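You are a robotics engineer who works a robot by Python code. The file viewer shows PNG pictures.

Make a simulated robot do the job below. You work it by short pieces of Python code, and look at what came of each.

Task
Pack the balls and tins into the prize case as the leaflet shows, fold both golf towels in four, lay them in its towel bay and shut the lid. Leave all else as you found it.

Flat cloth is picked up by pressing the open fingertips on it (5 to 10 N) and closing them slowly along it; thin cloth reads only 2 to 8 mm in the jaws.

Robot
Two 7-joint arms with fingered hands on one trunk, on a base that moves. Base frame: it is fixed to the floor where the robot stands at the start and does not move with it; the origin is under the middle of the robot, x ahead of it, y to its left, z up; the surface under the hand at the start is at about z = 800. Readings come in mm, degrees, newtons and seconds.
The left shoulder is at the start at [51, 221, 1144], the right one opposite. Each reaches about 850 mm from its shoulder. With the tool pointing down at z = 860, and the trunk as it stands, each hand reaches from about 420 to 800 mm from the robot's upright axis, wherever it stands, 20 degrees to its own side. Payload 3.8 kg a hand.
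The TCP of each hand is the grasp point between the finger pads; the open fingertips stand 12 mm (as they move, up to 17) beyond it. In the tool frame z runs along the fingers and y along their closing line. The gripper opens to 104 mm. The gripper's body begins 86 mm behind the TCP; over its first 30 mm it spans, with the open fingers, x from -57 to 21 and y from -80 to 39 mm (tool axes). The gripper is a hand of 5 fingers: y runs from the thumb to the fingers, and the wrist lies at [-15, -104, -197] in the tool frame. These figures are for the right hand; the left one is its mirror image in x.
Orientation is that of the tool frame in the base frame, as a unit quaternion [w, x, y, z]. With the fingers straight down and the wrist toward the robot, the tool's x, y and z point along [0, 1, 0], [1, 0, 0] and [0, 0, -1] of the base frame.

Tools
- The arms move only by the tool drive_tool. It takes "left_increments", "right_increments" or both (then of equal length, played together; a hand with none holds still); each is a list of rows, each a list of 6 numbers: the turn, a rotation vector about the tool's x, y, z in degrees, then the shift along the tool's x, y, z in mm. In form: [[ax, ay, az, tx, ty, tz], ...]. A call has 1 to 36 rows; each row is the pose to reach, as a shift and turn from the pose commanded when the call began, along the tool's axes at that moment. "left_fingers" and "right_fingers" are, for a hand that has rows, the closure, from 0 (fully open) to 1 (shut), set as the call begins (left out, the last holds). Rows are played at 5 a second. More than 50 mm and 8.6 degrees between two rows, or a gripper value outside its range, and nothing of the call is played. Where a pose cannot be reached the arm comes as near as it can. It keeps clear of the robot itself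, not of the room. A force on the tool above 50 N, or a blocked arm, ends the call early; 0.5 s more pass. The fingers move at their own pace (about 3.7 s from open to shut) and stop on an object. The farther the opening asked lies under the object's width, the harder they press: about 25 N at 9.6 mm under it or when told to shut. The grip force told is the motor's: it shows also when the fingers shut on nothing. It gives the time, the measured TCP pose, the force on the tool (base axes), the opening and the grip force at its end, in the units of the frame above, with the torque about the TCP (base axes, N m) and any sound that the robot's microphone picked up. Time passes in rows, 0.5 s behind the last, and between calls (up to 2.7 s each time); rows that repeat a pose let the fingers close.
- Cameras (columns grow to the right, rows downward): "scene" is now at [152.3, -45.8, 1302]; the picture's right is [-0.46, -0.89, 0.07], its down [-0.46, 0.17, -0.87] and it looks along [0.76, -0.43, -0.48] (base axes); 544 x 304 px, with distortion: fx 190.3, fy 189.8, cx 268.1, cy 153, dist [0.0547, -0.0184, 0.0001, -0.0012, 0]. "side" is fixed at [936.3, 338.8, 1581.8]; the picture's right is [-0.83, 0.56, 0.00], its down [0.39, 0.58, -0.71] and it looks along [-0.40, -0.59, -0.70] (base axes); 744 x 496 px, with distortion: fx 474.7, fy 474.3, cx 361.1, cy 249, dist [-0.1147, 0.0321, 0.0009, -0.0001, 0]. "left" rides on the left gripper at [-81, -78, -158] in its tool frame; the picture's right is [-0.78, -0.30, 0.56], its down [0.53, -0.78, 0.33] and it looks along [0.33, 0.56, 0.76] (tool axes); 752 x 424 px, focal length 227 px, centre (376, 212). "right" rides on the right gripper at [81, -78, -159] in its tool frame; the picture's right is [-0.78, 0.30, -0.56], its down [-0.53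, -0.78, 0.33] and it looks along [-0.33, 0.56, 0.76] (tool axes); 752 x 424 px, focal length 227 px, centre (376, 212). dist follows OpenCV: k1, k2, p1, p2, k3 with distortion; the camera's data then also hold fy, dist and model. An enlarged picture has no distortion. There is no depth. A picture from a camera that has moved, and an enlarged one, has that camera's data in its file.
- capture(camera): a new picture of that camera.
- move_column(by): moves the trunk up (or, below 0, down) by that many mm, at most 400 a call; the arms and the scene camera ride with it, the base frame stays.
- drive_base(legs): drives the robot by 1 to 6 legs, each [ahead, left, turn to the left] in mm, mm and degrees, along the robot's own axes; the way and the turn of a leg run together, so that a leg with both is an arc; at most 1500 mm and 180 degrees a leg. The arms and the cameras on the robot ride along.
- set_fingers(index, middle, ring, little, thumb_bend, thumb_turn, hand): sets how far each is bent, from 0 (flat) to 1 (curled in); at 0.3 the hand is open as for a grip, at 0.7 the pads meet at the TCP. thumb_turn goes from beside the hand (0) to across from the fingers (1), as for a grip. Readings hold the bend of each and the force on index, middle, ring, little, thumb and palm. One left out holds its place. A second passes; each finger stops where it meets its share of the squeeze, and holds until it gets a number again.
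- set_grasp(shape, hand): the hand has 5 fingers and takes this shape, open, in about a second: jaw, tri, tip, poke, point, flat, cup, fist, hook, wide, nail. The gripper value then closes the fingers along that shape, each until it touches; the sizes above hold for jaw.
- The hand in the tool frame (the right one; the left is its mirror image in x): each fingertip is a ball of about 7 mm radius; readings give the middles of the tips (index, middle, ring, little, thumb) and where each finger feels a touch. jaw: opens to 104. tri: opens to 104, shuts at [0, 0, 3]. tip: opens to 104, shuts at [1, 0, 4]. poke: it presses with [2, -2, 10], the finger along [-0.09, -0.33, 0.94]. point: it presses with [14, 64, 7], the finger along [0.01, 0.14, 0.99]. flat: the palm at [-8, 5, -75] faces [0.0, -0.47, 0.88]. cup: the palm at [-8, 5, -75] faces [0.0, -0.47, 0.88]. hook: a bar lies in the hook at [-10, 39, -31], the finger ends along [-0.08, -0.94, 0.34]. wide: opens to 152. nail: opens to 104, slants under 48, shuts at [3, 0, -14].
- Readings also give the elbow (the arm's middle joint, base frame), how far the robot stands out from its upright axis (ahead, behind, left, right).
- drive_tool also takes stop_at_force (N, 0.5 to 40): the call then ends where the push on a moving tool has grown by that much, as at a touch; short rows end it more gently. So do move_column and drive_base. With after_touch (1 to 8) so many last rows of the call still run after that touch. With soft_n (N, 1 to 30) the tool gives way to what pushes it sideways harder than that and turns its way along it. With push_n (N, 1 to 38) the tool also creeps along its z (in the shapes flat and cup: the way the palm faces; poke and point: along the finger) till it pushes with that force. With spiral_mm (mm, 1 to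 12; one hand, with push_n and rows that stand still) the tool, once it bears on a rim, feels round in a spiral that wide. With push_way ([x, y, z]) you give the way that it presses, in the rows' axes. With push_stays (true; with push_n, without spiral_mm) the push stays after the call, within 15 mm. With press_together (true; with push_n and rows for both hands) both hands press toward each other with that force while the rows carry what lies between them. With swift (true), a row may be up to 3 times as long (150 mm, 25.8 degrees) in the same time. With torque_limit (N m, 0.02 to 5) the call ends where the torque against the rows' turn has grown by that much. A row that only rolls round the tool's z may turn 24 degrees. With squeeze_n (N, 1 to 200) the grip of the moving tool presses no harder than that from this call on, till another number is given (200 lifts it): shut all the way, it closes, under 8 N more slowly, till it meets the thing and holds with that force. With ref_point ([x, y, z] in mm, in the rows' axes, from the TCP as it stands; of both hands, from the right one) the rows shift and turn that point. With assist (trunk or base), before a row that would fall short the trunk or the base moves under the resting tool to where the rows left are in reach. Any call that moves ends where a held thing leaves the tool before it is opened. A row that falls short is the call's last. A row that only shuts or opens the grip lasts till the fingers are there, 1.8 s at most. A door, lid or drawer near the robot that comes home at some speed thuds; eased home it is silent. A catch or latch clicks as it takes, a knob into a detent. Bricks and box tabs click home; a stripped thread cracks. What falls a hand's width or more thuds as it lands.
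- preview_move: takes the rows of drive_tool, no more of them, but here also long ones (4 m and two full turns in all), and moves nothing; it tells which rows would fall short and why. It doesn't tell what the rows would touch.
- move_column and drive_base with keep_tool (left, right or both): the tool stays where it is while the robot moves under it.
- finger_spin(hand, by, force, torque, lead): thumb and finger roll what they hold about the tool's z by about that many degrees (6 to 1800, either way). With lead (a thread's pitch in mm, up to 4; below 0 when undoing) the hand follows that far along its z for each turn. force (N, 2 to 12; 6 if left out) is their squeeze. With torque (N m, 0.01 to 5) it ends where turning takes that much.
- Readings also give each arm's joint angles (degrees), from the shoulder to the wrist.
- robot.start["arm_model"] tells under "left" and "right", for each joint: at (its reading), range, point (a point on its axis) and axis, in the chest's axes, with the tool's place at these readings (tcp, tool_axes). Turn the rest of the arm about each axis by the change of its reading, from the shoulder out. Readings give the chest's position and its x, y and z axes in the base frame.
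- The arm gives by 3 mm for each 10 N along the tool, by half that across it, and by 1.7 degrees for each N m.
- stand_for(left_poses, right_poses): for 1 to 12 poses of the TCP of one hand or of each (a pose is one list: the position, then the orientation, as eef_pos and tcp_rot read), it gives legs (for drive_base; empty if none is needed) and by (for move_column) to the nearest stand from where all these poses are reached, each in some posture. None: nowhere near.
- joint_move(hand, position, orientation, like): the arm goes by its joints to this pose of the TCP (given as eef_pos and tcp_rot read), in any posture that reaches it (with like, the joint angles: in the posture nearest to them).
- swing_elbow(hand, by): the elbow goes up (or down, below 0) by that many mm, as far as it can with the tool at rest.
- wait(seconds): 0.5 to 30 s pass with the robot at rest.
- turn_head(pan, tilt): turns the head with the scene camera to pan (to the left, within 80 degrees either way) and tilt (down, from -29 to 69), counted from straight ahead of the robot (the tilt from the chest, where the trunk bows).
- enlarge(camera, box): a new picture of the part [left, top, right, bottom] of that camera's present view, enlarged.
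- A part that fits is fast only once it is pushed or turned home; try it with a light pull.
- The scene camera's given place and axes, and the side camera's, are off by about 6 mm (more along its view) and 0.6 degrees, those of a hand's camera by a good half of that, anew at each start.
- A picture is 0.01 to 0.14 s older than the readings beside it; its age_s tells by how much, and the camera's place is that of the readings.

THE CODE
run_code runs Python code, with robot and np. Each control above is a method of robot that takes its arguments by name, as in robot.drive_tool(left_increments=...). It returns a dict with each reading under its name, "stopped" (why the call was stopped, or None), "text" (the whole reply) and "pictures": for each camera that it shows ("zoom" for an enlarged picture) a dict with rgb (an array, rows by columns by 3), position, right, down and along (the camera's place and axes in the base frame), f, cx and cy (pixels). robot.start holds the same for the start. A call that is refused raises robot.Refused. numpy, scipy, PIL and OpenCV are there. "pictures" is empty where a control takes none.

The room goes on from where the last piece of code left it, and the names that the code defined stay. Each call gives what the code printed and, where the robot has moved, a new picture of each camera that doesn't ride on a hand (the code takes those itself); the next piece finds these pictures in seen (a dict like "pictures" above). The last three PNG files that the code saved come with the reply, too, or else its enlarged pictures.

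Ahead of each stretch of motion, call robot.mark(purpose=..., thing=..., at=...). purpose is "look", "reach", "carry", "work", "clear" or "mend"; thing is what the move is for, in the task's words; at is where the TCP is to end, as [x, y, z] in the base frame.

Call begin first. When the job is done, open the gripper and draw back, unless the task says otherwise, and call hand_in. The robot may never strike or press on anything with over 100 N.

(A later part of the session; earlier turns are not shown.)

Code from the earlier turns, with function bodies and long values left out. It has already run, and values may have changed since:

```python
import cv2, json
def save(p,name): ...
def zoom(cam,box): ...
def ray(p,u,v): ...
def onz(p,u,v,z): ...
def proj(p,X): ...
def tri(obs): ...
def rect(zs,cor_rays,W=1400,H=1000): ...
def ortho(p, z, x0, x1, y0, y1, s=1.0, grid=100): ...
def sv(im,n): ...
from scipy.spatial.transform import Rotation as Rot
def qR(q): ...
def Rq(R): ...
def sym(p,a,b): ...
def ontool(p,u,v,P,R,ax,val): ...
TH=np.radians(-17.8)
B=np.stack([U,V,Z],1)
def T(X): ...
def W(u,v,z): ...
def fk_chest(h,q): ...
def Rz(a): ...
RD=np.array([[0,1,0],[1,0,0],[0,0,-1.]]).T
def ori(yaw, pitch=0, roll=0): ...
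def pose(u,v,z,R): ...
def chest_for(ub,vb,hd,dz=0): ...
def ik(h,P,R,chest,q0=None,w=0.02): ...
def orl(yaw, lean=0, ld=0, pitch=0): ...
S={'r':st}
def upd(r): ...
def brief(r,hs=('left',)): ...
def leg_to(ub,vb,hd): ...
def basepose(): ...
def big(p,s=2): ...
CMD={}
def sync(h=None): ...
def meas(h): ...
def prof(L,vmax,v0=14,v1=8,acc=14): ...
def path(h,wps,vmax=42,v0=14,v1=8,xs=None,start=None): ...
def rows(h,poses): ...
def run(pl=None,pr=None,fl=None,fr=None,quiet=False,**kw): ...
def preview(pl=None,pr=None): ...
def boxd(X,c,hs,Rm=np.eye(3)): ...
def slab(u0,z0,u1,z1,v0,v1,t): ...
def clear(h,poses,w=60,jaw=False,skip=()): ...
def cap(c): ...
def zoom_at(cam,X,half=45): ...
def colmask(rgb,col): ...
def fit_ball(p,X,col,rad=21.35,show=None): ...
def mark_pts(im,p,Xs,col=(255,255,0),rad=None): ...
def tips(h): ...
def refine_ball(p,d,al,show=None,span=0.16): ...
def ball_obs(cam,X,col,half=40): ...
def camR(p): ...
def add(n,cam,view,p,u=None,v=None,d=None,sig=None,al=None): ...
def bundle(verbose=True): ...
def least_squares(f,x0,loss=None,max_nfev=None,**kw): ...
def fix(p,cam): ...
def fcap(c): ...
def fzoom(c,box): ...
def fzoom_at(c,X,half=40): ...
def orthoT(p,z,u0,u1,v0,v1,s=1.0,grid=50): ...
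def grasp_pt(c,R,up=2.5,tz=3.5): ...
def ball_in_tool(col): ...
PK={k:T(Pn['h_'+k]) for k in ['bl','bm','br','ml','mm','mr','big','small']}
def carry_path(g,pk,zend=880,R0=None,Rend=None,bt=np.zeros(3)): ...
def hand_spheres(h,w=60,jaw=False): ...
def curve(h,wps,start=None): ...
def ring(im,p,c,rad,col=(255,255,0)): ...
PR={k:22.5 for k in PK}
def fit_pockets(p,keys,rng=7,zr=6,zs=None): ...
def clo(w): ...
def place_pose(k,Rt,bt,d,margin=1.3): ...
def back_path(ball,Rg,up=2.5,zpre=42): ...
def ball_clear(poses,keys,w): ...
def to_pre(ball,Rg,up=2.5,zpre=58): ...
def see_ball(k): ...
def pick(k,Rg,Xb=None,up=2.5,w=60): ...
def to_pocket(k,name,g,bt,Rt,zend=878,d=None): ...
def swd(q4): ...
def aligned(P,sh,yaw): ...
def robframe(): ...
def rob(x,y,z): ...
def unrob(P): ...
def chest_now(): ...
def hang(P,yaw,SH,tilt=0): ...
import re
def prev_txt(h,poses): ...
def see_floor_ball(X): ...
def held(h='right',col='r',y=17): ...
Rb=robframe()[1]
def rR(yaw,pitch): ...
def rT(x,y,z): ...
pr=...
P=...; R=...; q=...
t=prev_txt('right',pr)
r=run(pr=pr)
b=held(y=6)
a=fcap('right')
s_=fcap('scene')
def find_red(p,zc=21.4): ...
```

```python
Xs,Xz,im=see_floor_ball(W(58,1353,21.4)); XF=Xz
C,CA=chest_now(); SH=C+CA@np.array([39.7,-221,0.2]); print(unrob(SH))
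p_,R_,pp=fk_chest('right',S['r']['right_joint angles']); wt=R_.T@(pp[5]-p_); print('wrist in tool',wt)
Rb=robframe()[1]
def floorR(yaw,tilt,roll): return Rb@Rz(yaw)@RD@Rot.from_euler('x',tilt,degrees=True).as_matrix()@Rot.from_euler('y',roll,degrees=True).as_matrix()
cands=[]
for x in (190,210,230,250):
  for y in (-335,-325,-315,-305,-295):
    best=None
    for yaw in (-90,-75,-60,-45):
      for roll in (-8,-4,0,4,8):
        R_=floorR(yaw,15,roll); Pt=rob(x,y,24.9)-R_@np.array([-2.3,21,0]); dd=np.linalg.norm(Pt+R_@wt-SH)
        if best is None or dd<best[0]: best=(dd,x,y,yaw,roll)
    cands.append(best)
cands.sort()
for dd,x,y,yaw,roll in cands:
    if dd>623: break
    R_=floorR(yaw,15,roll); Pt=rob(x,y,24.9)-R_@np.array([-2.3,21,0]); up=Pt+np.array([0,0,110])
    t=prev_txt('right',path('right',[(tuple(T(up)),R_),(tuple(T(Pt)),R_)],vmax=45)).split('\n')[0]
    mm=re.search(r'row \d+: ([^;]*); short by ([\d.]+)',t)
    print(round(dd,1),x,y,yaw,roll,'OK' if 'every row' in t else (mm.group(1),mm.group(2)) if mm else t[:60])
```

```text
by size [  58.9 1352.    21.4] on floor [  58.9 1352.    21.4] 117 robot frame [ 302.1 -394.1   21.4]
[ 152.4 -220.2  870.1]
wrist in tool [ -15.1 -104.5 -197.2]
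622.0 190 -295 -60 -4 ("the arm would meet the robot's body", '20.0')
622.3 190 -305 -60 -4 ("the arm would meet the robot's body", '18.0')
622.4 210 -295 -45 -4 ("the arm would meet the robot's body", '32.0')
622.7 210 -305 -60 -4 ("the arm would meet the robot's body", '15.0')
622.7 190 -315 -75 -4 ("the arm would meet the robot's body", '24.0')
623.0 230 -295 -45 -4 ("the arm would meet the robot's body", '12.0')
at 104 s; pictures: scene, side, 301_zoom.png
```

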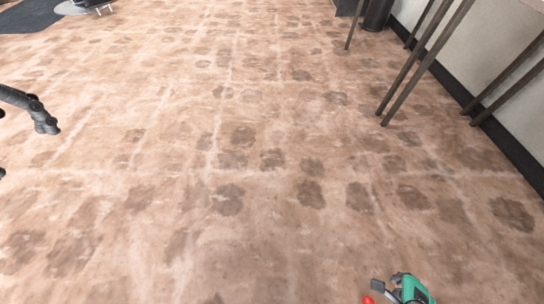

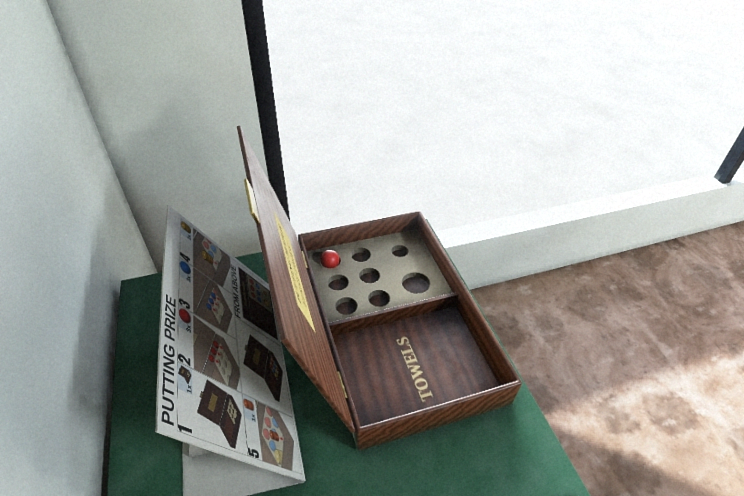

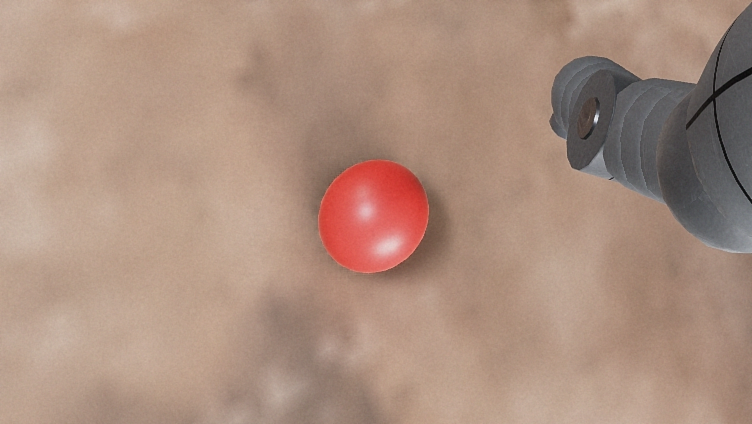

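```python
r=upd(robot.set_fingers(index=0.26,middle=0.26,thumb_bend=0.8,thumb_turn=1.0,hand='right')); print(r['right_fingertips'],r['right_bend'])
Rb=robframe()[1]; RF=floorR(-72,20,-3)
pr=path('right',[(tuple(T(rob(215,-335,120))),RF)],vmax=35); t=prev_txt('right',pr); print(t); assert 'every row' in t
r=run(pr=pr); print(r['right_fingertips'],r['right_bend'])
z=fzoom('right',[290,160,490,300]); im=z['rgb'].copy(); mark_pts(im,z,tips('right')[[0,1,4]],rad=7); sv(im,'a.png')
```

```text
[[5.6, 54.1, 3.3], [-10.6, 60.1, 4.9], [-25.2, -7.2, -55.8], [-36.2, -8.0, -61.4], [4.0, 11.2, -5.0]] [0.34, 0.29, 0.95, 0.96, 0.81, 1.0]
every row is in reach
right fingertips at the last pose, as now bent (base frame): [[437.0, 1210.0, 98.0], [443.0, 1193.0, 97.0], [400.0, 1182.0, 176.0], [402.0, 1171.0, 183.0], [399.0, 1208.0, 121.0]]
t 106.9 stopped None base [2.7, 1099.7, 72.5] chest [37.7, 1212.9, 890.3]
right uvz [   0.7 1264.1  120.6] F [ 0.1 -0.8 -0.6] w 36.9 gf 0.1 ff [0.0, 0.1, 0.0, 0.1, 0.0, 0.0] q [-2.6, 16.0, -5.4, 71.8, -11.6, -38.0, 93.0]
   right joints allow a turn about the tool's z of : [100.0, -100.0]
[[5.8, 61.6, 1.3], [-9.8, 64.3, 3.0], [-25.2, -7.2, -55.8], [-36.2, -8.0, -61.4], [4.0, 11.2, -5.0]] [0.27, 0.26, 0.95, 0.96, 0.82, 1.0]
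at 107 s; pictures: scene, side, a.png
```

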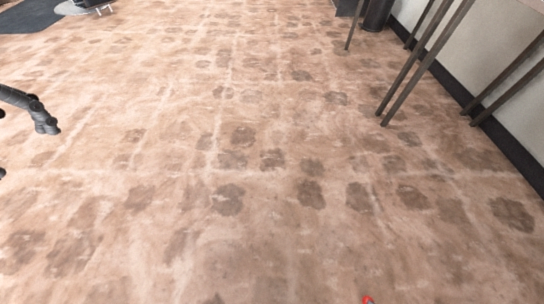

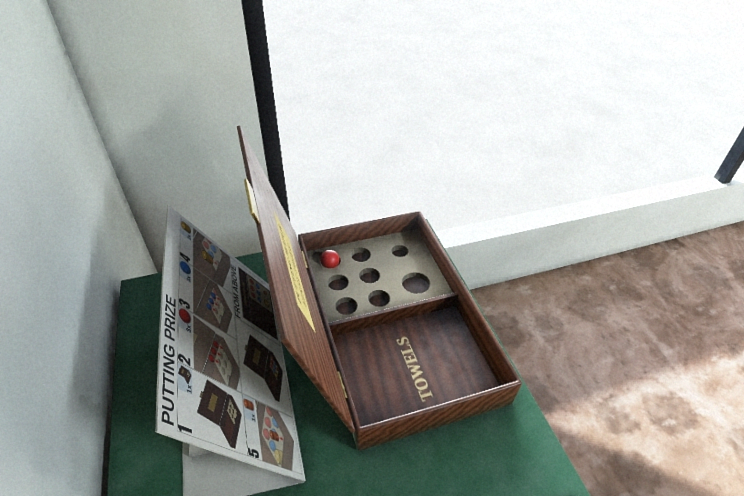

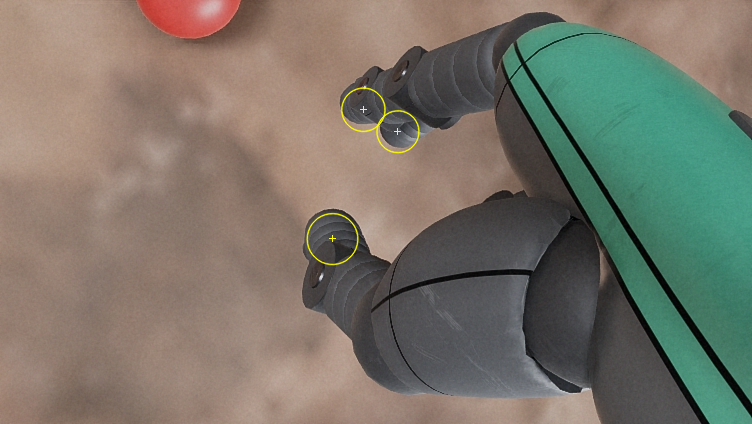

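```python
r=upd(robot.set_fingers(index=0.37,middle=0.30,thumb_bend=0.70,hand='right')); print(r['right_fingertips'],r['right_bend'])
b=unrob(XF); r=upd(robot.drive_base(legs=[[float(b[0]-208),float(b[1]+340),0]])); sync(); print(basepose(),unrob(XF),r['right_fingertips'],r['right_bend'])
Rb=robframe()[1]; RF=floorR(-70,20,-3)
Xs,Xz,im=see_floor_ball(XF); XF=Xz
Pt=XF-RF@np.array([-1.5,26,-1.0]); print(unrob(Pt),np.linalg.norm(Pt+RF@wt-chest_now()[0]-chest_now()[1]@np.array([39.7,-221,0.2])))
pr=path('right',[(tuple(T(Pt+np.array([0,0,48]))),RF)],vmax=16); t=prev_txt('right',pr); print(t); assert 'every row' in t
r=run(pr=pr); print(r['right_fingertips'],r['right_bend'])
Xs,Xz,im=see_floor_ball(XF); P,R=meas('right'); print('ball in tool',R.T@(Xs-P),R.T@(Xz-P))
z=fzoom('right',[270,160,470,300]); im=z['rgb'].copy(); mark_pts(im,z,tips('right')[[0,1,4]],rad=7); sv(im,'a.png')
for dz in (0,1.5,3):
    print(dz,prev_txt('right',path('right',[(tuple(T(Xz+np.array([0,0,dz])-RF@np.array([-1.5,26,-1.0]))),RF)],vmax=16)).split('\n')[0][:200])
```

```text
[[6.1, 54.2, 4.3], [-10.6, 58.8, 4.0], [-25.2, -7.2, -55.8], [-36.2, -8.0, -61.4], [-0.1, -5.5, 1.9]] [0.34, 0.3, 0.95, 0.96, 0.71, 1.0]
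(np.float64(-277.85306800875946), np.float64(1144.446994228269), np.float64(90.2)) [ 206.4 -337.5   21.4] [[6.4, 49.5, 4.1], [-10.6, 58.8, 4.0], [-25.2, -7.2, -55.8], [-36.2, -8.0, -61.4], [-0.1, -5.5, 1.9]] [0.37, 0.3, 0.95, 0.96, 0.7, 1.0]
by size [  59.  1352.4   22.7] on floor [  59.2 1352.    21.4] 114 robot frame [ 206.8 -337.5   22.7]
[ 199.3 -314.    29.3] 624.1632721617235
every row is in reach
right fingertips at the last pose, as now bent (base frame): [[490.0, 1277.0, 57.0], [500.0, 1261.0, 54.0], [458.0, 1248.0, 133.0], [460.0, 1238.0, 140.0], [439.0, 1269.0, 78.0]]
t 111.1 stopped None base [85.4, 1174.6, 72.4] chest [117.3, 1285.8, 890.5]
right uvz [  35.2 1344.4   77. ] F [ 0.3 -0.9 -0.6] w 40.9 gf 0.1 ff [0.0, 0.0, 0.0, 0.0, 0.1, 0.1] q [4.9, 12.5, -8.3, 55.5, -20.0, -29.8, 99.2]
   right joints allow a turn about the tool's z of : [70.0, -70.0]
[[6.4, 49.5, 4.1], [-10.6, 58.8, 4.0], [-25.2, -7.2, -55.8], [-36.2, -8.0, -61.4], [-0.1, -5.5, 1.9]] [0.37, 0.3, 0.95, 0.96, 0.7, 1.0]
by size [  58.7 1352.6   23.7] on floor [  59.5 1351.9   21.4] 119 robot frame [ 207.  -337.2   23.7]
ball in tool [ 1.8 41.6 41.5] [ 1.  42.9 43.6]
0 every row is in reach
1.5 every row is in reach
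3 every row is in reach
at 111 s; pictures: scene, side, a.png
```

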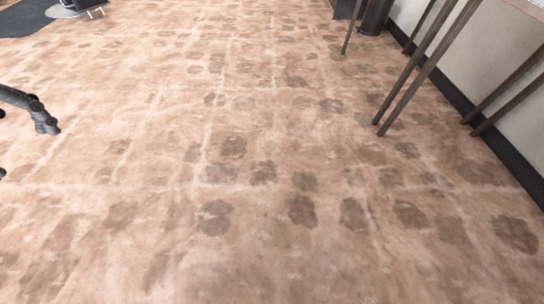

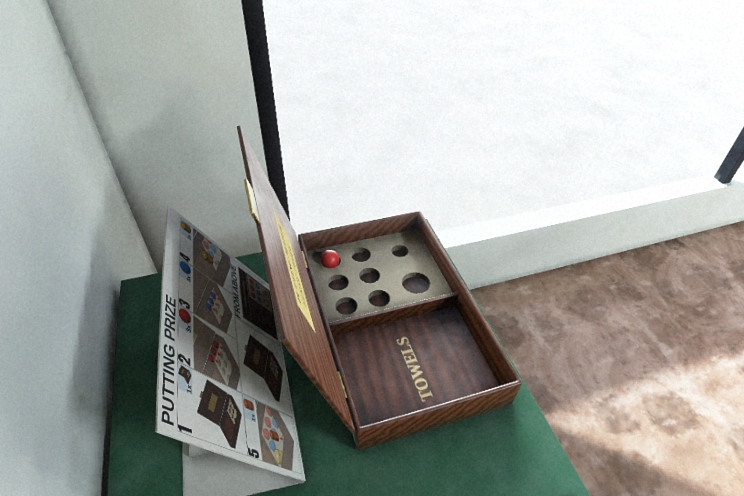

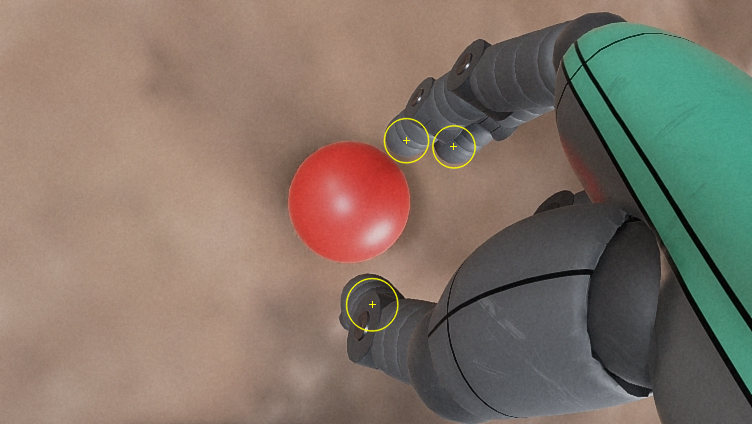

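```python
r=upd(robot.set_fingers(index=0.31,middle=0.32,hand='right')); print(r['right_fingertips'],r['right_bend'])
XF=Xs+np.array([0,0,0.8]); RF=floorR(-70,17,-2)
Pt=XF-RF@np.array([-2.0,26,-1.3]); print(unrob(Pt),np.linalg.norm(Pt+RF@wt-chest_now()[0]-chest_now()[1]@np.array([39.7,-221,0.2])))
pr=path('right',[(tuple(T(Pt+np.array([0,0,30]))),RF),(tuple(T(Pt)),RF)],vmax=9,v0=6,v1=2); t=prev_txt('right',pr); print(t); assert 'every row' in t
r=run(pr=pr,stop_at_force=3); print(r['right_fingertips'],r['right_bend'])
b=held(y=26)
```

```text
[[6.4, 47.8, 4.8], [-10.9, 57.4, 3.8], [-25.2, -7.2, -55.8], [-36.2, -8.0, -61.4], [-0.1, -5.5, 1.9]] [0.39, 0.32, 0.95, 0.96, 0.7, 1.0]
[ 200.2 -312.8   30.8] 623.4189535016259
every row is in reach
right fingertips at the last pose, as now bent (base frame): [[487.0, 1278.0, 13.0], [498.0, 1262.0, 11.0], [455.0, 1248.0, 87.0], [456.0, 1238.0, 94.0], [438.0, 1271.0, 31.0]]
t 114.2 stopped None base [85.4, 1174.6, 72.4] chest [117.3, 1286.2, 890.4]
right uvz [  33.8 1346.4   31.4] F [ 0.1 -0.5 -0.4] w 45.0 gf 0.0 ff [0.1, 0.0, 0.0, 0.0, 0.1, 0.0] q [25.2, 6.5, -7.5, 15.6, -66.6, -15.7, 142.7]
   right joints allow a turn about the tool's z of : [10.0, 0.0]
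[[6.2, 54.2, 3.6], [-10.9, 57.4, 3.8], [-25.2, -7.2, -55.8], [-36.2, -8.0, -61.4], [-0.1, -5.5, 1.9]] [0.34, 0.32, 0.95, 0.96, 0.7, 1.0]
in tool [-4.9 23.4  0.2] 84
at 114 s; pictures: scene, side, a.png
```

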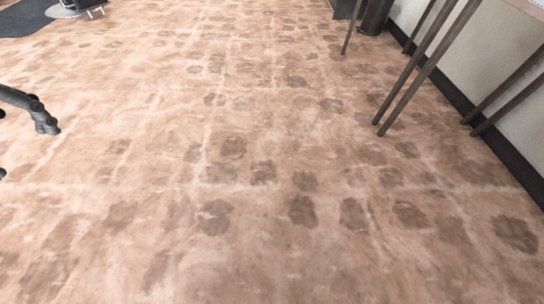

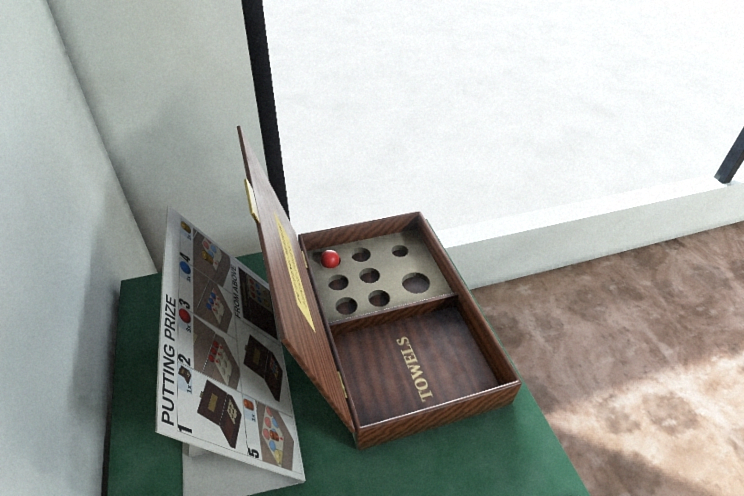

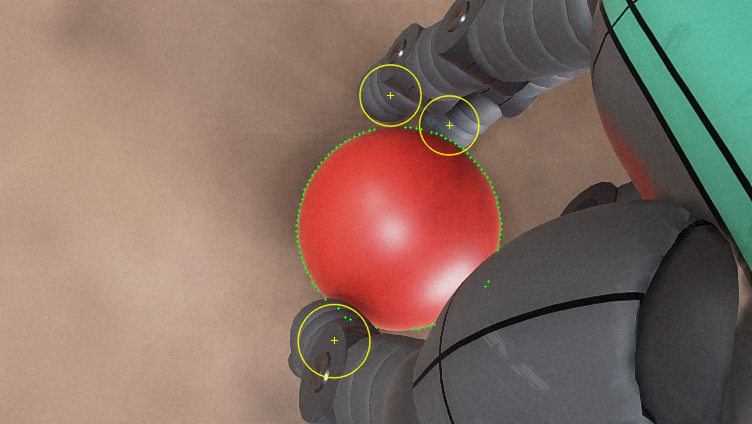

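```python
P,R=CMD['right']; dx=R@np.array([-3.3,0,0]); dx[2]=0
r=run(pr=[(P+dx/2,R),(P+dx,R)]); b=held(y=24)
r=upd(robot.set_fingers(index=0.36,middle=0.35,thumb_bend=0.78,hand='right')); brief(r,('right',)); print(r['right_fingertips'],r['right_bend'])
b=held(y=26)
```

```text
t 114.9 stopped None base [85.4, 1174.6, 72.4] chest [117.2, 1285.9, 890.5]
right uvz [  35.8 1342.4   31.3] F [ 0.3 -0.5 -0.7] w 45.0 gf 0.2 ff [0.0, 0.0, 0.0, 0.0, 0.0, 0.0] q [25.7, 6.7, -8.7, 14.1, -68.6, -15.4, 146.1]
   right joints allow a turn about the tool's z of : [10.0, 0.0]
in tool [-0.3 22.9  0.1] 108
t 116.0 stopped None base [85.4, 1174.6, 72.4] chest [117.2, 1285.9, 890.5]
right uvz [  35.8 1342.7   31.3] F [ 0.2 -0.7 -0.7] w 38.8 gf 4.4 ff [0.7, 4.3, 0.0, 0.0, 4.8, 0.0] q [25.7, 6.7, -8.7, 14.1, -68.6, -15.4, 146.0]
   left_mean force : [0.03, 0.34, 0.3]
   right_mean force : [-0.05, -0.68, -0.56]
   right_touch : [[5.4, 50.7, -0.6], [-9.5, 50.5, 2.7], None, None, [1.9, 8.4, -0.5]]
[[5.6, 56.5, 3.1], [-10.6, 54.2, 4.8], [-25.2, -7.2, -55.8], [-36.2, -8.0, -61.4], [3.3, 2.4, -1.9]] [0.33, 0.34, 0.95, 0.96, 0.8, 1.0]
in tool [ 0.8 28.7 -2. ] 98
at 116 s; pictures: scene, side, a.png
```

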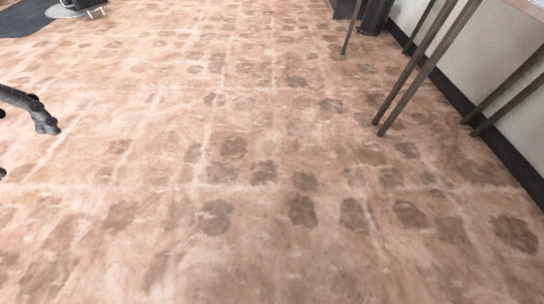

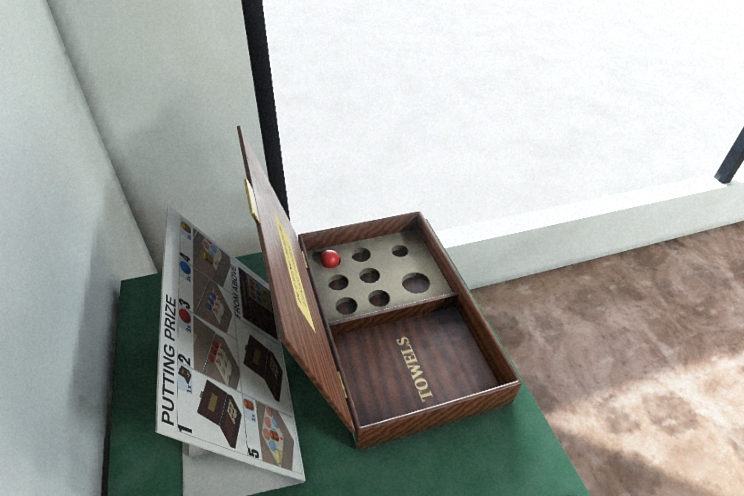

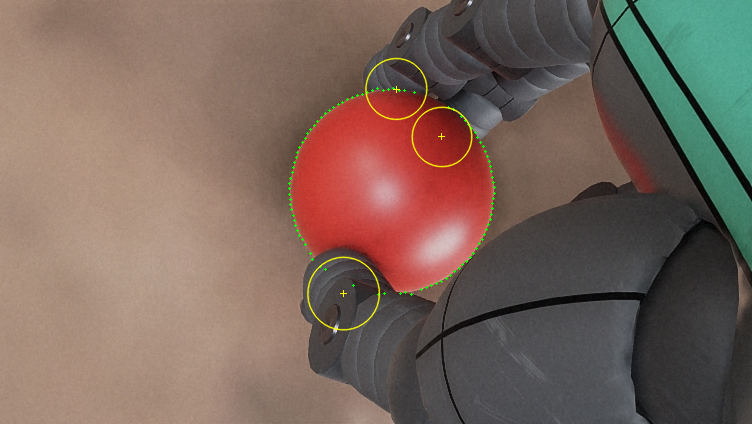

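```python
def gstate(h='right',y=26,col='r'):
    r=S['r']; print('ff',r[h+'_finger forces'],'tips',[r[h+'_fingertips'][i] for i in (0,1,4)],'touch',r.get(h+'_touch'),r['stopped']); return held(h,col,y)
r=upd(robot.set_fingers(index=0.40,hand='right')); b=gstate()
P,R=CMD['right']; pr=path('right',[(tuple(T(P+np.array([0,0,30]))),R)],vmax=7,v0=3,v1=3)
r=run(pr=pr,quiet=True); b=gstate()
pr=path('right',[(tuple(T(rob(260,-335,80))),floorR(-40,15,0))],vmax=24,v0=6,v1=6); t=prev_txt('right',pr); print(len(pr),t[:200]); assert 'every row' in t
r=run(pr=pr,quiet=True); b=gstate()
```

```text
ff [0.3, 3.5, 0.0, 0.0, 3.7, 0.0] tips [[6.6, 55.3, 3.3], [-10.4, 53.2, 3.6], [2.0, 1.3, -0.7]] touch [[5.3, 48.0, 0.7], [-8.9, 48.4, 2.9], None, None, [2.0, 7.0, 0.3]] None
in tool [ 0.6 26.4 -1.5] 103
ff [0.3, 3.6, 0.0, 0.0, 3.5, 0.0] tips [[7.4, 55.1, 3.3], [-10.4, 53.2, 3.6], [2.0, 1.3, -0.7]] touch [[4.4, 48.6, 1.4], [-7.6, 48.3, 2.9], None, None, [1.1, 6.7, 0.0]] None
in tool [ 0.8 26.9 -1.3] 99
9 every row is in reach
right fingertips at the last pose, as now bent (base frame): [[524.0, 1355.0, 63.0], [531.0, 1340.0, 63.0], [503.0, 1304.0, 135.0], [510.0, 1295.0, 142.0], [483.0, 1323.0, 81.0]]
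ff [0.4, 3.6, 0.0, 0.0, 3.7, 0.0] tips [[7.4, 55.1, 3.3], [-10.4, 53.2, 3.6], [2.0, 1.3, -0.7]] touch [[5.0, 48.1, 1.5], [-7.6, 48.0, 3.0], None, None, [0.6, 6.9, -0.6]] None
in tool [ 0.5 26.8 -1.1] 102
at 121 s; pictures: scene, side, a.png
```

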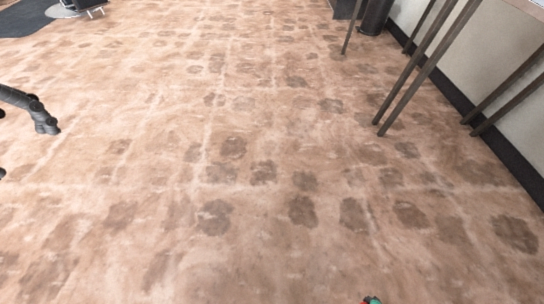

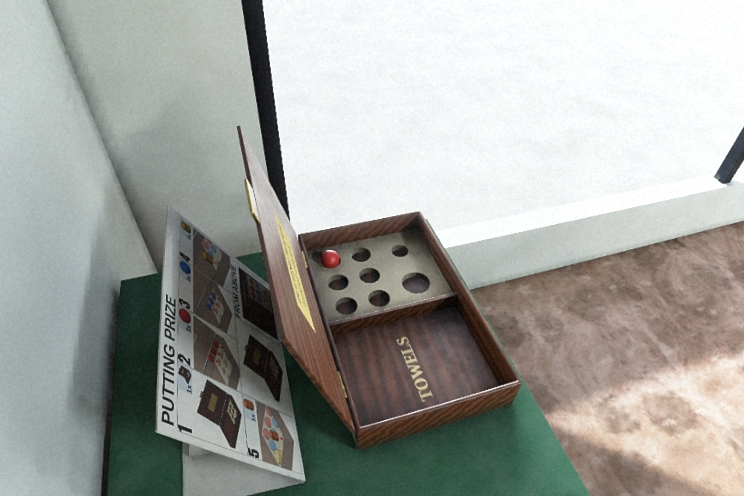

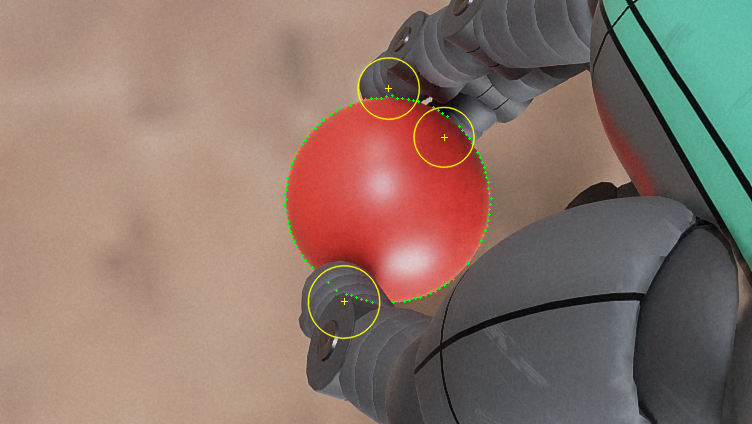

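```python
r=upd(robot.set_fingers(index=0.45,hand='right')); b=gstate()
Rb=robframe()[1]
pr=path('right',[(rT(340,-350,200),rR(-30,0)),(rT(420,-350,330),rR(-20,15))],vmax=18,v0=5,v1=5); t=prev_txt('right',pr); print(len(pr),t[:200]); assert 'every row' in t and b[2]<1
r=run(pr=pr,quiet=True); b=gstate()
```

```text
ff [4.7, 4.0, 0.0, 0.0, 8.3, 0.1] tips [[7.4, 55.1, 3.3], [-12.6, 55.0, 4.3], [2.3, 2.8, -1.2]] touch [[5.4, 49.9, 1.2], [-10.4, 49.2, 3.2], None, None, [2.0, 8.7, 0.3]] None
in tool [ 0.3 29.  -0.6] 99
18 every row is in reach
right fingertips at the last pose, as now bent (base frame): [[573.0, 1516.0, 342.0], [587.0, 1505.0, 341.0], [553.0, 1437.0, 382.0], [560.0, 1428.0, 388.0], [546.0, 1472.0, 332.
ff [5.0, 0.1, 0.1, 0.1, 5.1, 0.0] tips [[7.8, 51.1, 4.9], [-10.8, 53.2, 3.8], [2.2, -0.1, 0.7]] touch [[6.4, 45.0, 3.9], None, None, None, [0.3, 5.5, 2.1]] None
in tool [-0.4 25.3  1.9] 90
at 125 s; pictures: scene, side, a.png
```

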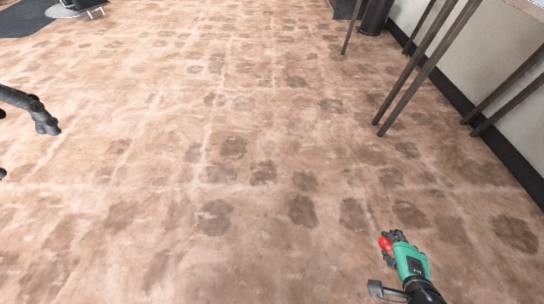

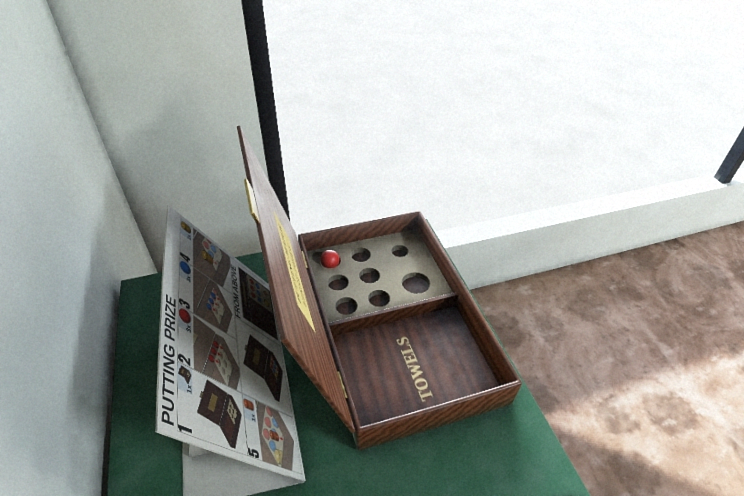

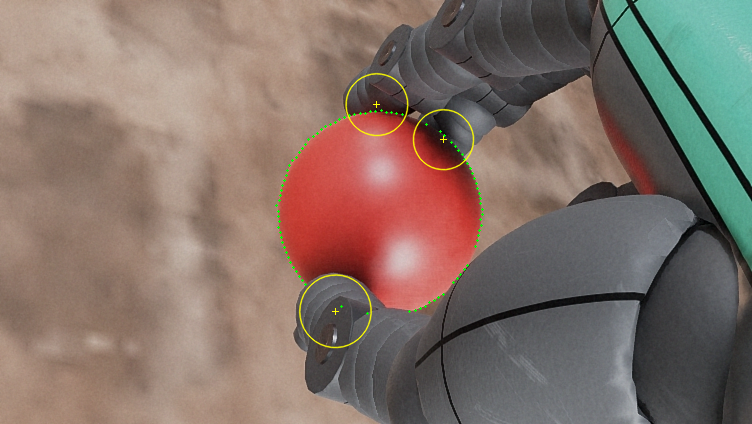

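```python
r=upd(robot.set_fingers(index=0.41,middle=0.365,thumb_bend=0.81,hand='right')); b=gstate(); print(r['right_bend'])
r=upd(robot.wait(seconds=1.5)); b=gstate(); print(r['right_bend'])
```

```text
ff [2.5, 5.0, 0.0, 0.0, 7.4, 0.1] tips [[5.2, 58.0, 2.0], [-13.6, 55.5, 3.4], [2.6, 6.3, -0.9]] touch [[2.8, 53.5, 1.9], [-11.1, 51.1, 4.0], None, None, [1.6, 10.9, 0.2]] None
in tool [-0.7 31.9  0.7] 87
[0.33, 0.32, 0.95, 0.96, 0.81, 1.0]
ff [2.5, 5.1, 0.0, 0.0, 7.5, 0.1] tips [[5.2, 58.0, 2.0], [-13.6, 55.5, 3.4], [2.6, 6.3, -0.9]] touch [[2.8, 52.8, 2.1], [-11.5, 52.2, 4.3], None, None, [2.8, 11.7, -0.1]] None
in tool [-0.7 31.9  0.7] 87
[0.33, 0.32, 0.95, 0.96, 0.81, 1.0]
at 128 s; pictures: scene, side, a.png
```

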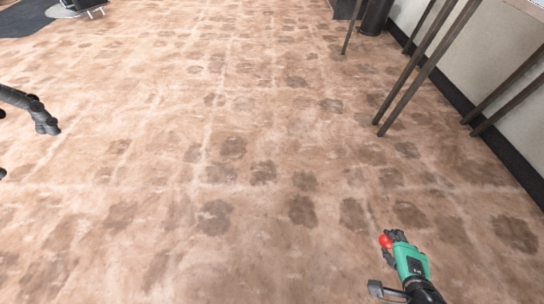

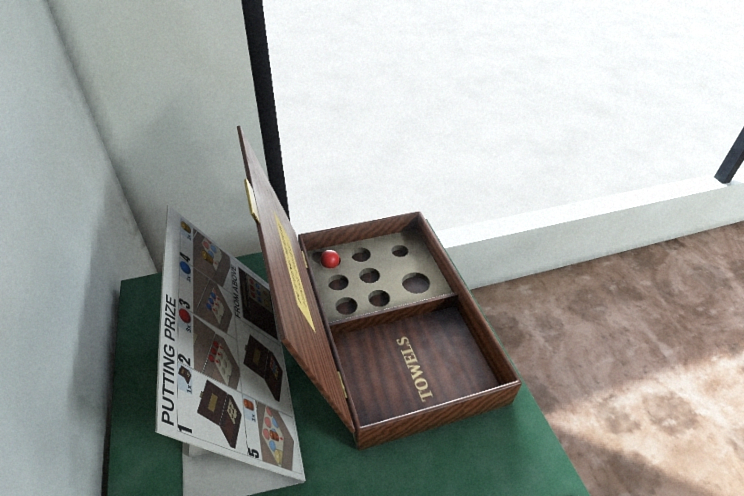

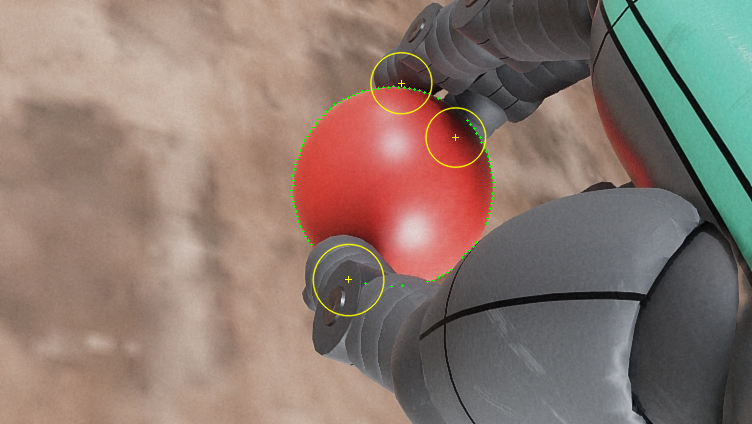

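```python
def delta(b,h='right'):
    t=np.array(S['r'][h+'_fingertips']); f=(t[0]+t[1])/2; return (f[2]+t[4][2])/2-b[2]
pr=path('right',[(rT(520,-345,530),rR(-8,24))],vmax=14,v0=4,v1=4); t=prev_txt('right',pr); print(len(pr),t[:60]); assert 'every row' in t
r=run(pr=pr,quiet=True); b=gstate(y=31); print('delta',delta(b))
assert delta(b)>-1.5
pr=path('right',[(rT(620,-310,750),rR(12,28))],vmax=14,v0=4,v1=4); t=prev_txt('right',pr); print(len(pr),t[:60]); assert 'every row' in t
r=run(pr=pr); b=gstate(y=31); print('delta',delta(b))
```

```text
17 every row is in reach
right fingertips at the last pose, as 
ff [2.6, 5.1, 0.1, 0.0, 7.5, 0.0] tips [[5.2, 58.0, 2.0], [-13.6, 55.5, 3.4], [2.6, 6.3, -0.9]] touch [[2.8, 53.7, 1.6], [-11.0, 52.1, 4.2], None, None, [2.2, 11.0, 0.5]] None
in tool [-0.6 31.8  0.4] 81
delta 0.47407573110701284
19 every row is in reach
right fingertips at the last pose, as 
t 135.9 stopped None base [85.4, 1174.6, 72.4] chest [117.0, 1285.4, 891.1]
right uvz [  29.7 1765.6  750.5] F [ 0.   0.5 -1.4] w 36.9 gf 7.6 ff [2.6, 5.0, 0.0, 0.1, 7.6, 0.0] q [-20.9, 82.6, 54.6, 127.9, 56.3, -35.8, 35.5]
   right_touch : [[3.5, 53.4, 2.1], [-10.9, 52.3, 4.1], None, None, [2.0, 11.0, 0.0]]
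   right joints allow a turn about the tool's z of : [130.0, -10.0]
ff [2.6, 5.0, 0.0, 0.1, 7.6, 0.0] tips [[5.2, 58.0, 2.0], [-13.6, 55.5, 3.4], [2.6, 6.3, -0.9]] touch [[3.5, 53.4, 2.1], [-10.9, 52.3, 4.1], None, None, [2.0, 11.0, 0.0]] None
in tool [-0.6 31.4  0.3] 78
delta 0.5840772277130415
at 136 s; pictures: scene, side, a.png
```

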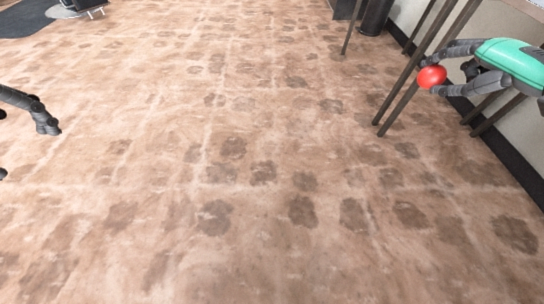

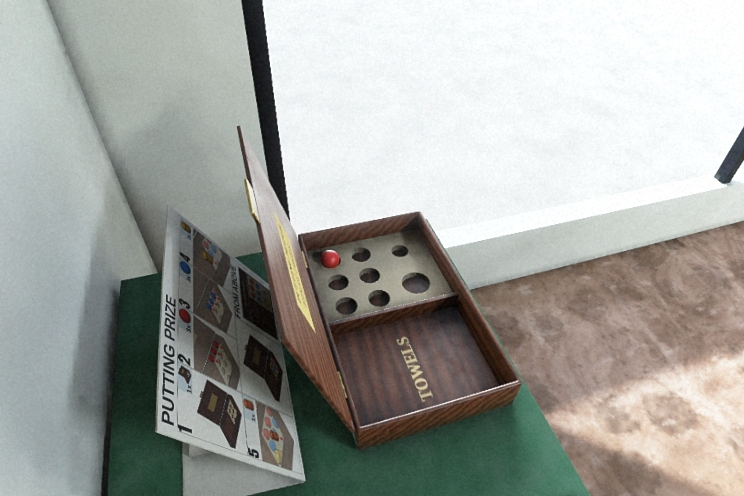

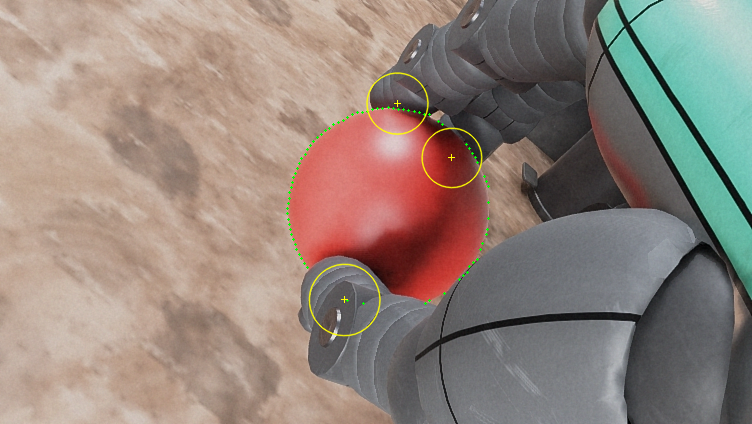

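```python
robot.mark(purpose='mend',thing='red ball',at=list(W(586,-256,975)))
r=upd(robot.move_column(by=223)); brief(r,('left','right')); sync(); b=gstate(y=31); print('delta',delta(b),unrob(r['left_eef_pos']),unrob(r['right_eef_pos']),r['chest axes'],r['trunk travel left (down, up)'])
assert delta(b)>-1.5 and r['left_eef_pos'][2]>950
def legs_via(pts):
    keep=S['r']; L=[]
    for p in pts:
        L.append(leg_to(*p)); P=W(p[0],p[1],0); S['r']=dict(keep); S['r']['robot x, y, heading']=[P[0],P[1],p[2]+np.degrees(TH)]
    S['r']=keep; return L
L=legs_via([(-330,760,80),(-200,380,-21)]); print(L)
r=upd(robot.drive_base(legs=L)); brief(r,('left','right')); sync(); print(basepose()); b=gstate(y=31); print('delta',delta(b))
```

```text
t 139.2 stopped None base [85.4, 1174.6, 72.4] chest [84.7, 1183.8, 1151.7]
left uvz [-612.  1620.1  980.5] F [-0.6  0.4  0.1] w 58.9 gf 0.0 ff [0.1, 0.1, 0.1, 0.0, 0.0, 0.1] q [38.7, 86.5, -23.6, 120.8, 76.1, -63.6, 25.3]
right uvz [  29.3 1766.   971.6] F [ 0.3  0.5 -1.6] w 36.9 gf 7.5 ff [2.6, 5.2, 0.0, 0.0, 7.6, 0.0] q [-41.8, 111.2, 34.5, 105.5, 30.6, -15.8, 74.7]
   right_touch : [[3.1, 52.5, 2.4], [-10.4, 52.8, 4.3], None, None, [2.2, 11.1, -0.6]]
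ff [2.6, 5.2, 0.0, 0.0, 7.6, 0.0] tips [[4.1, 57.6, 1.7], [-13.6, 55.5, 3.4], [2.6, 6.3, -0.9]] touch [[3.1, 52.5, 2.4], [-10.4, 52.8, 4.3], None, None, [2.2, 11.1, -0.6]] None
in tool [-0.7 31.6  0.4] 78
delta 0.40326539684049323 [476.7 332.6 980.5] [ 620.5 -309.3  971.6] [[0.2993, 0.9435, -0.1423], [-0.9532, 0.3024, 0.0001], [0.0431, 0.1356, 0.9898]] [-223.0, 233.0]
[[-388.0469949249456, 19.2357158724345, -10.200000000000003], [-84.49791161637906, -450.9050288552226, -101.0]]
t 146.0 stopped None base [-80.6, 417.8, -38.4] chest [-70.0, 410.9, 1151.7]
left uvz [361.  512.5 981.8] F [-0.1  0.2  0.2] w 58.9 gf 0.0 ff [0.0, 0.0, 0.0, 0.0, 0.0, 0.0] q [38.8, 86.7, -23.5, 121.1, 76.2, -63.6, 25.4]
right uvz [ 269.9 -138.7  972.8] F [ 0.3 -0.3 -1.5] w 36.9 gf 7.5 ff [2.4, 5.0, 0.0, 0.0, 7.5, 0.0] q [-41.7, 111.2, 34.5, 105.5, 30.6, -15.8, 74.7]
   right_touch : [[3.3, 52.3, 2.1], [-10.8, 52.9, 4.0], None, None, [2.0, 11.1, 0.1]]
   cut short : leg 2
(np.float64(-204.46112746860192), np.float64(373.16061870763923), np.float64(-20.599999999999998))
ff [2.4, 5.0, 0.0, 0.0, 7.5, 0.0] tips [[4.1, 57.6, 1.7], [-13.6, 55.5, 3.4], [2.6, 6.3, -0.9]] touch [[3.3, 52.3, 2.1], [-10.8, 52.9, 4.0], None, None, [2.0, 11.1, 0.1]] None
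in tool [ 0.2 31.7  0.3] 81
delta 0.5655715364315903
at 146 s; pictures: scene, side, a.png
```

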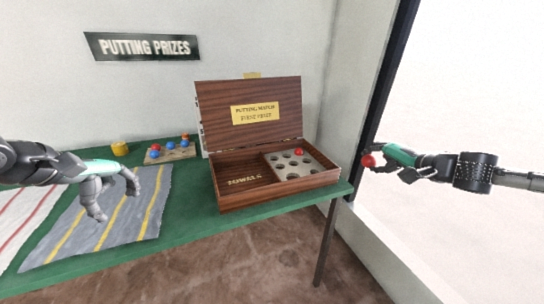

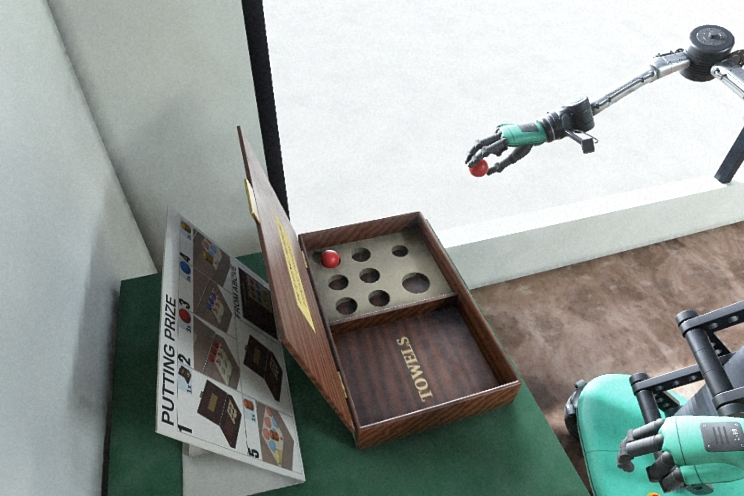

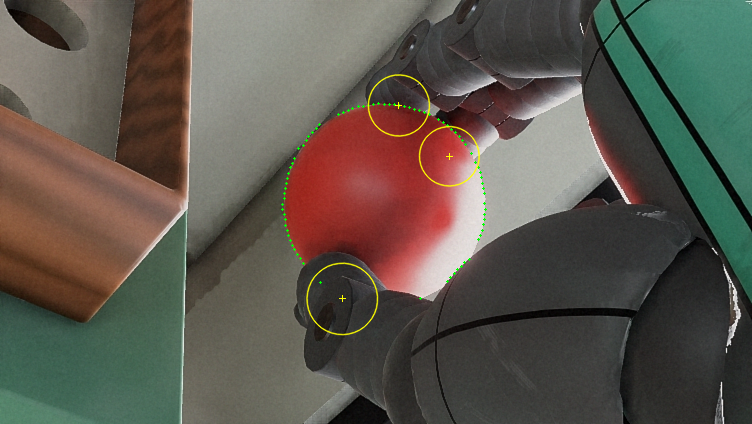

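```python
r=upd(robot.drive_base(legs=[leg_to(118,255,-21)])); brief(r,('left','right')); sync(); print(basepose()); b=gstate(y=31)
Rt=ori(12,6); e=PK['bm']+np.array([0,0,55])-B.T@Rt@b
pr=path('right',[((e[0]-20,e[1]-50,935),ori(8,12)),(tuple(e),Rt)],vmax=16,v0=4,v1=4); t=prev_txt('right',pr); print(len(pr),t[:200],clear('right',pr,95)); assert 'every row' in t
robot.mark(purpose='carry',thing='red ball',at=list(W(*e)))
r=run(pr=pr); b=gstate(y=31)
FREE=['bl','bm','ml','mm','mr','big','small']
z=fzoom_at('right',W(*PK['mm']),150); d,scv=fit_pockets(z,FREE); print('pocket offset',d,scv)
im=z['rgb'].copy()
for kk in FREE: ring(im,z,PK[kk]+d,PR[kk])
sv(im,'b.png')
zs_=fzoom('side',[280,190,460,330]); P,R=meas('right'); im=zs_['rgb'].copy(); mark_pts(im,zs_,[P+R@b],rad=21.4); sv(im,'c.png')
```

```text
t 149.4 stopped None base [190.3, 208.0, -39.0] chest [199.0, 199.8, 1151.6]
left uvz [682.9 389.3 982.3] F [0.5 0.2 0. ] w 58.9 gf 0.1 ff [0.0, 0.0, 0.1, 0.0, 0.0, 0.1] q [38.8, 86.7, -23.5, 121.0, 76.3, -63.6, 25.4]
right uvz [ 586.6 -261.2  973.1] F [ 0.2 -0.2 -1.5] w 36.9 gf 7.9 ff [2.5, 5.1, 0.1, 0.0, 7.6, 0.0] q [-41.7, 111.2, 34.5, 105.5, 30.6, -15.8, 74.7]
   right_touch : [[3.3, 53.1, 1.9], [-10.7, 51.7, 4.1], None, None, [2.2, 10.9, -0.3]]
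(np.float64(117.60560000650304), np.float64(256.21673022484384), np.float64(-21.2))
ff [2.5, 5.1, 0.1, 0.0, 7.6, 0.0] tips [[4.1, 57.6, 1.7], [-13.6, 55.5, 3.4], [2.6, 6.3, -0.9]] touch [[3.3, 53.1, 1.9], [-10.7, 51.7, 4.1], None, None, [2.2, 10.9, -0.3]] None
in tool [ 0.2 31.4  0.2] 92
17 every row is in reach
right fingertips at the last pose, as now bent (base frame): [[629.0, -237.0, 883.0], [626.0, -254.0, 881.0], [556.0, -259.0, 933.0], [553.0, -270.0, 940.0], [578.0, -233.0, 880. {'lid': (20.0, 16, 12), 'wallB': (17.4, 16, 12)}
t 153.2 stopped None base [190.3, 207.9, -39.0] chest [199.7, 199.2, 1150.5]
right uvz [616.6 -49.7 878.5] F [-0.2 -0.5 -0.9] w 36.9 gf 7.8 ff [2.7, 5.1, 0.1, 0.0, 7.5, 0.0] q [-54.1, 143.1, 40.6, 102.3, 68.4, -18.0, 51.1]
   right_touch : [[2.5, 53.4, 2.4], [-11.5, 52.3, 4.0], None, None, [2.2, 11.3, -0.3]]
   right joints allow a turn about the tool's z of : [50.0, 0.0]
ff [2.7, 5.1, 0.1, 0.0, 7.5, 0.0] tips [[4.1, 57.6, 1.7], [-13.6, 55.5, 3.4], [2.6, 6.3, -0.9]] touch [[2.5, 53.4, 2.4], [-11.5, 52.3, 4.0], None, None, [2.2, 11.3, -0.3]] None
in tool [ 0.3 31.1 -0. ] 87
pocket offset [-1.4  0.9  1.9] 366.9719846250015
at 153 s; pictures: scene, side, a.png, b.png, c.png
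```

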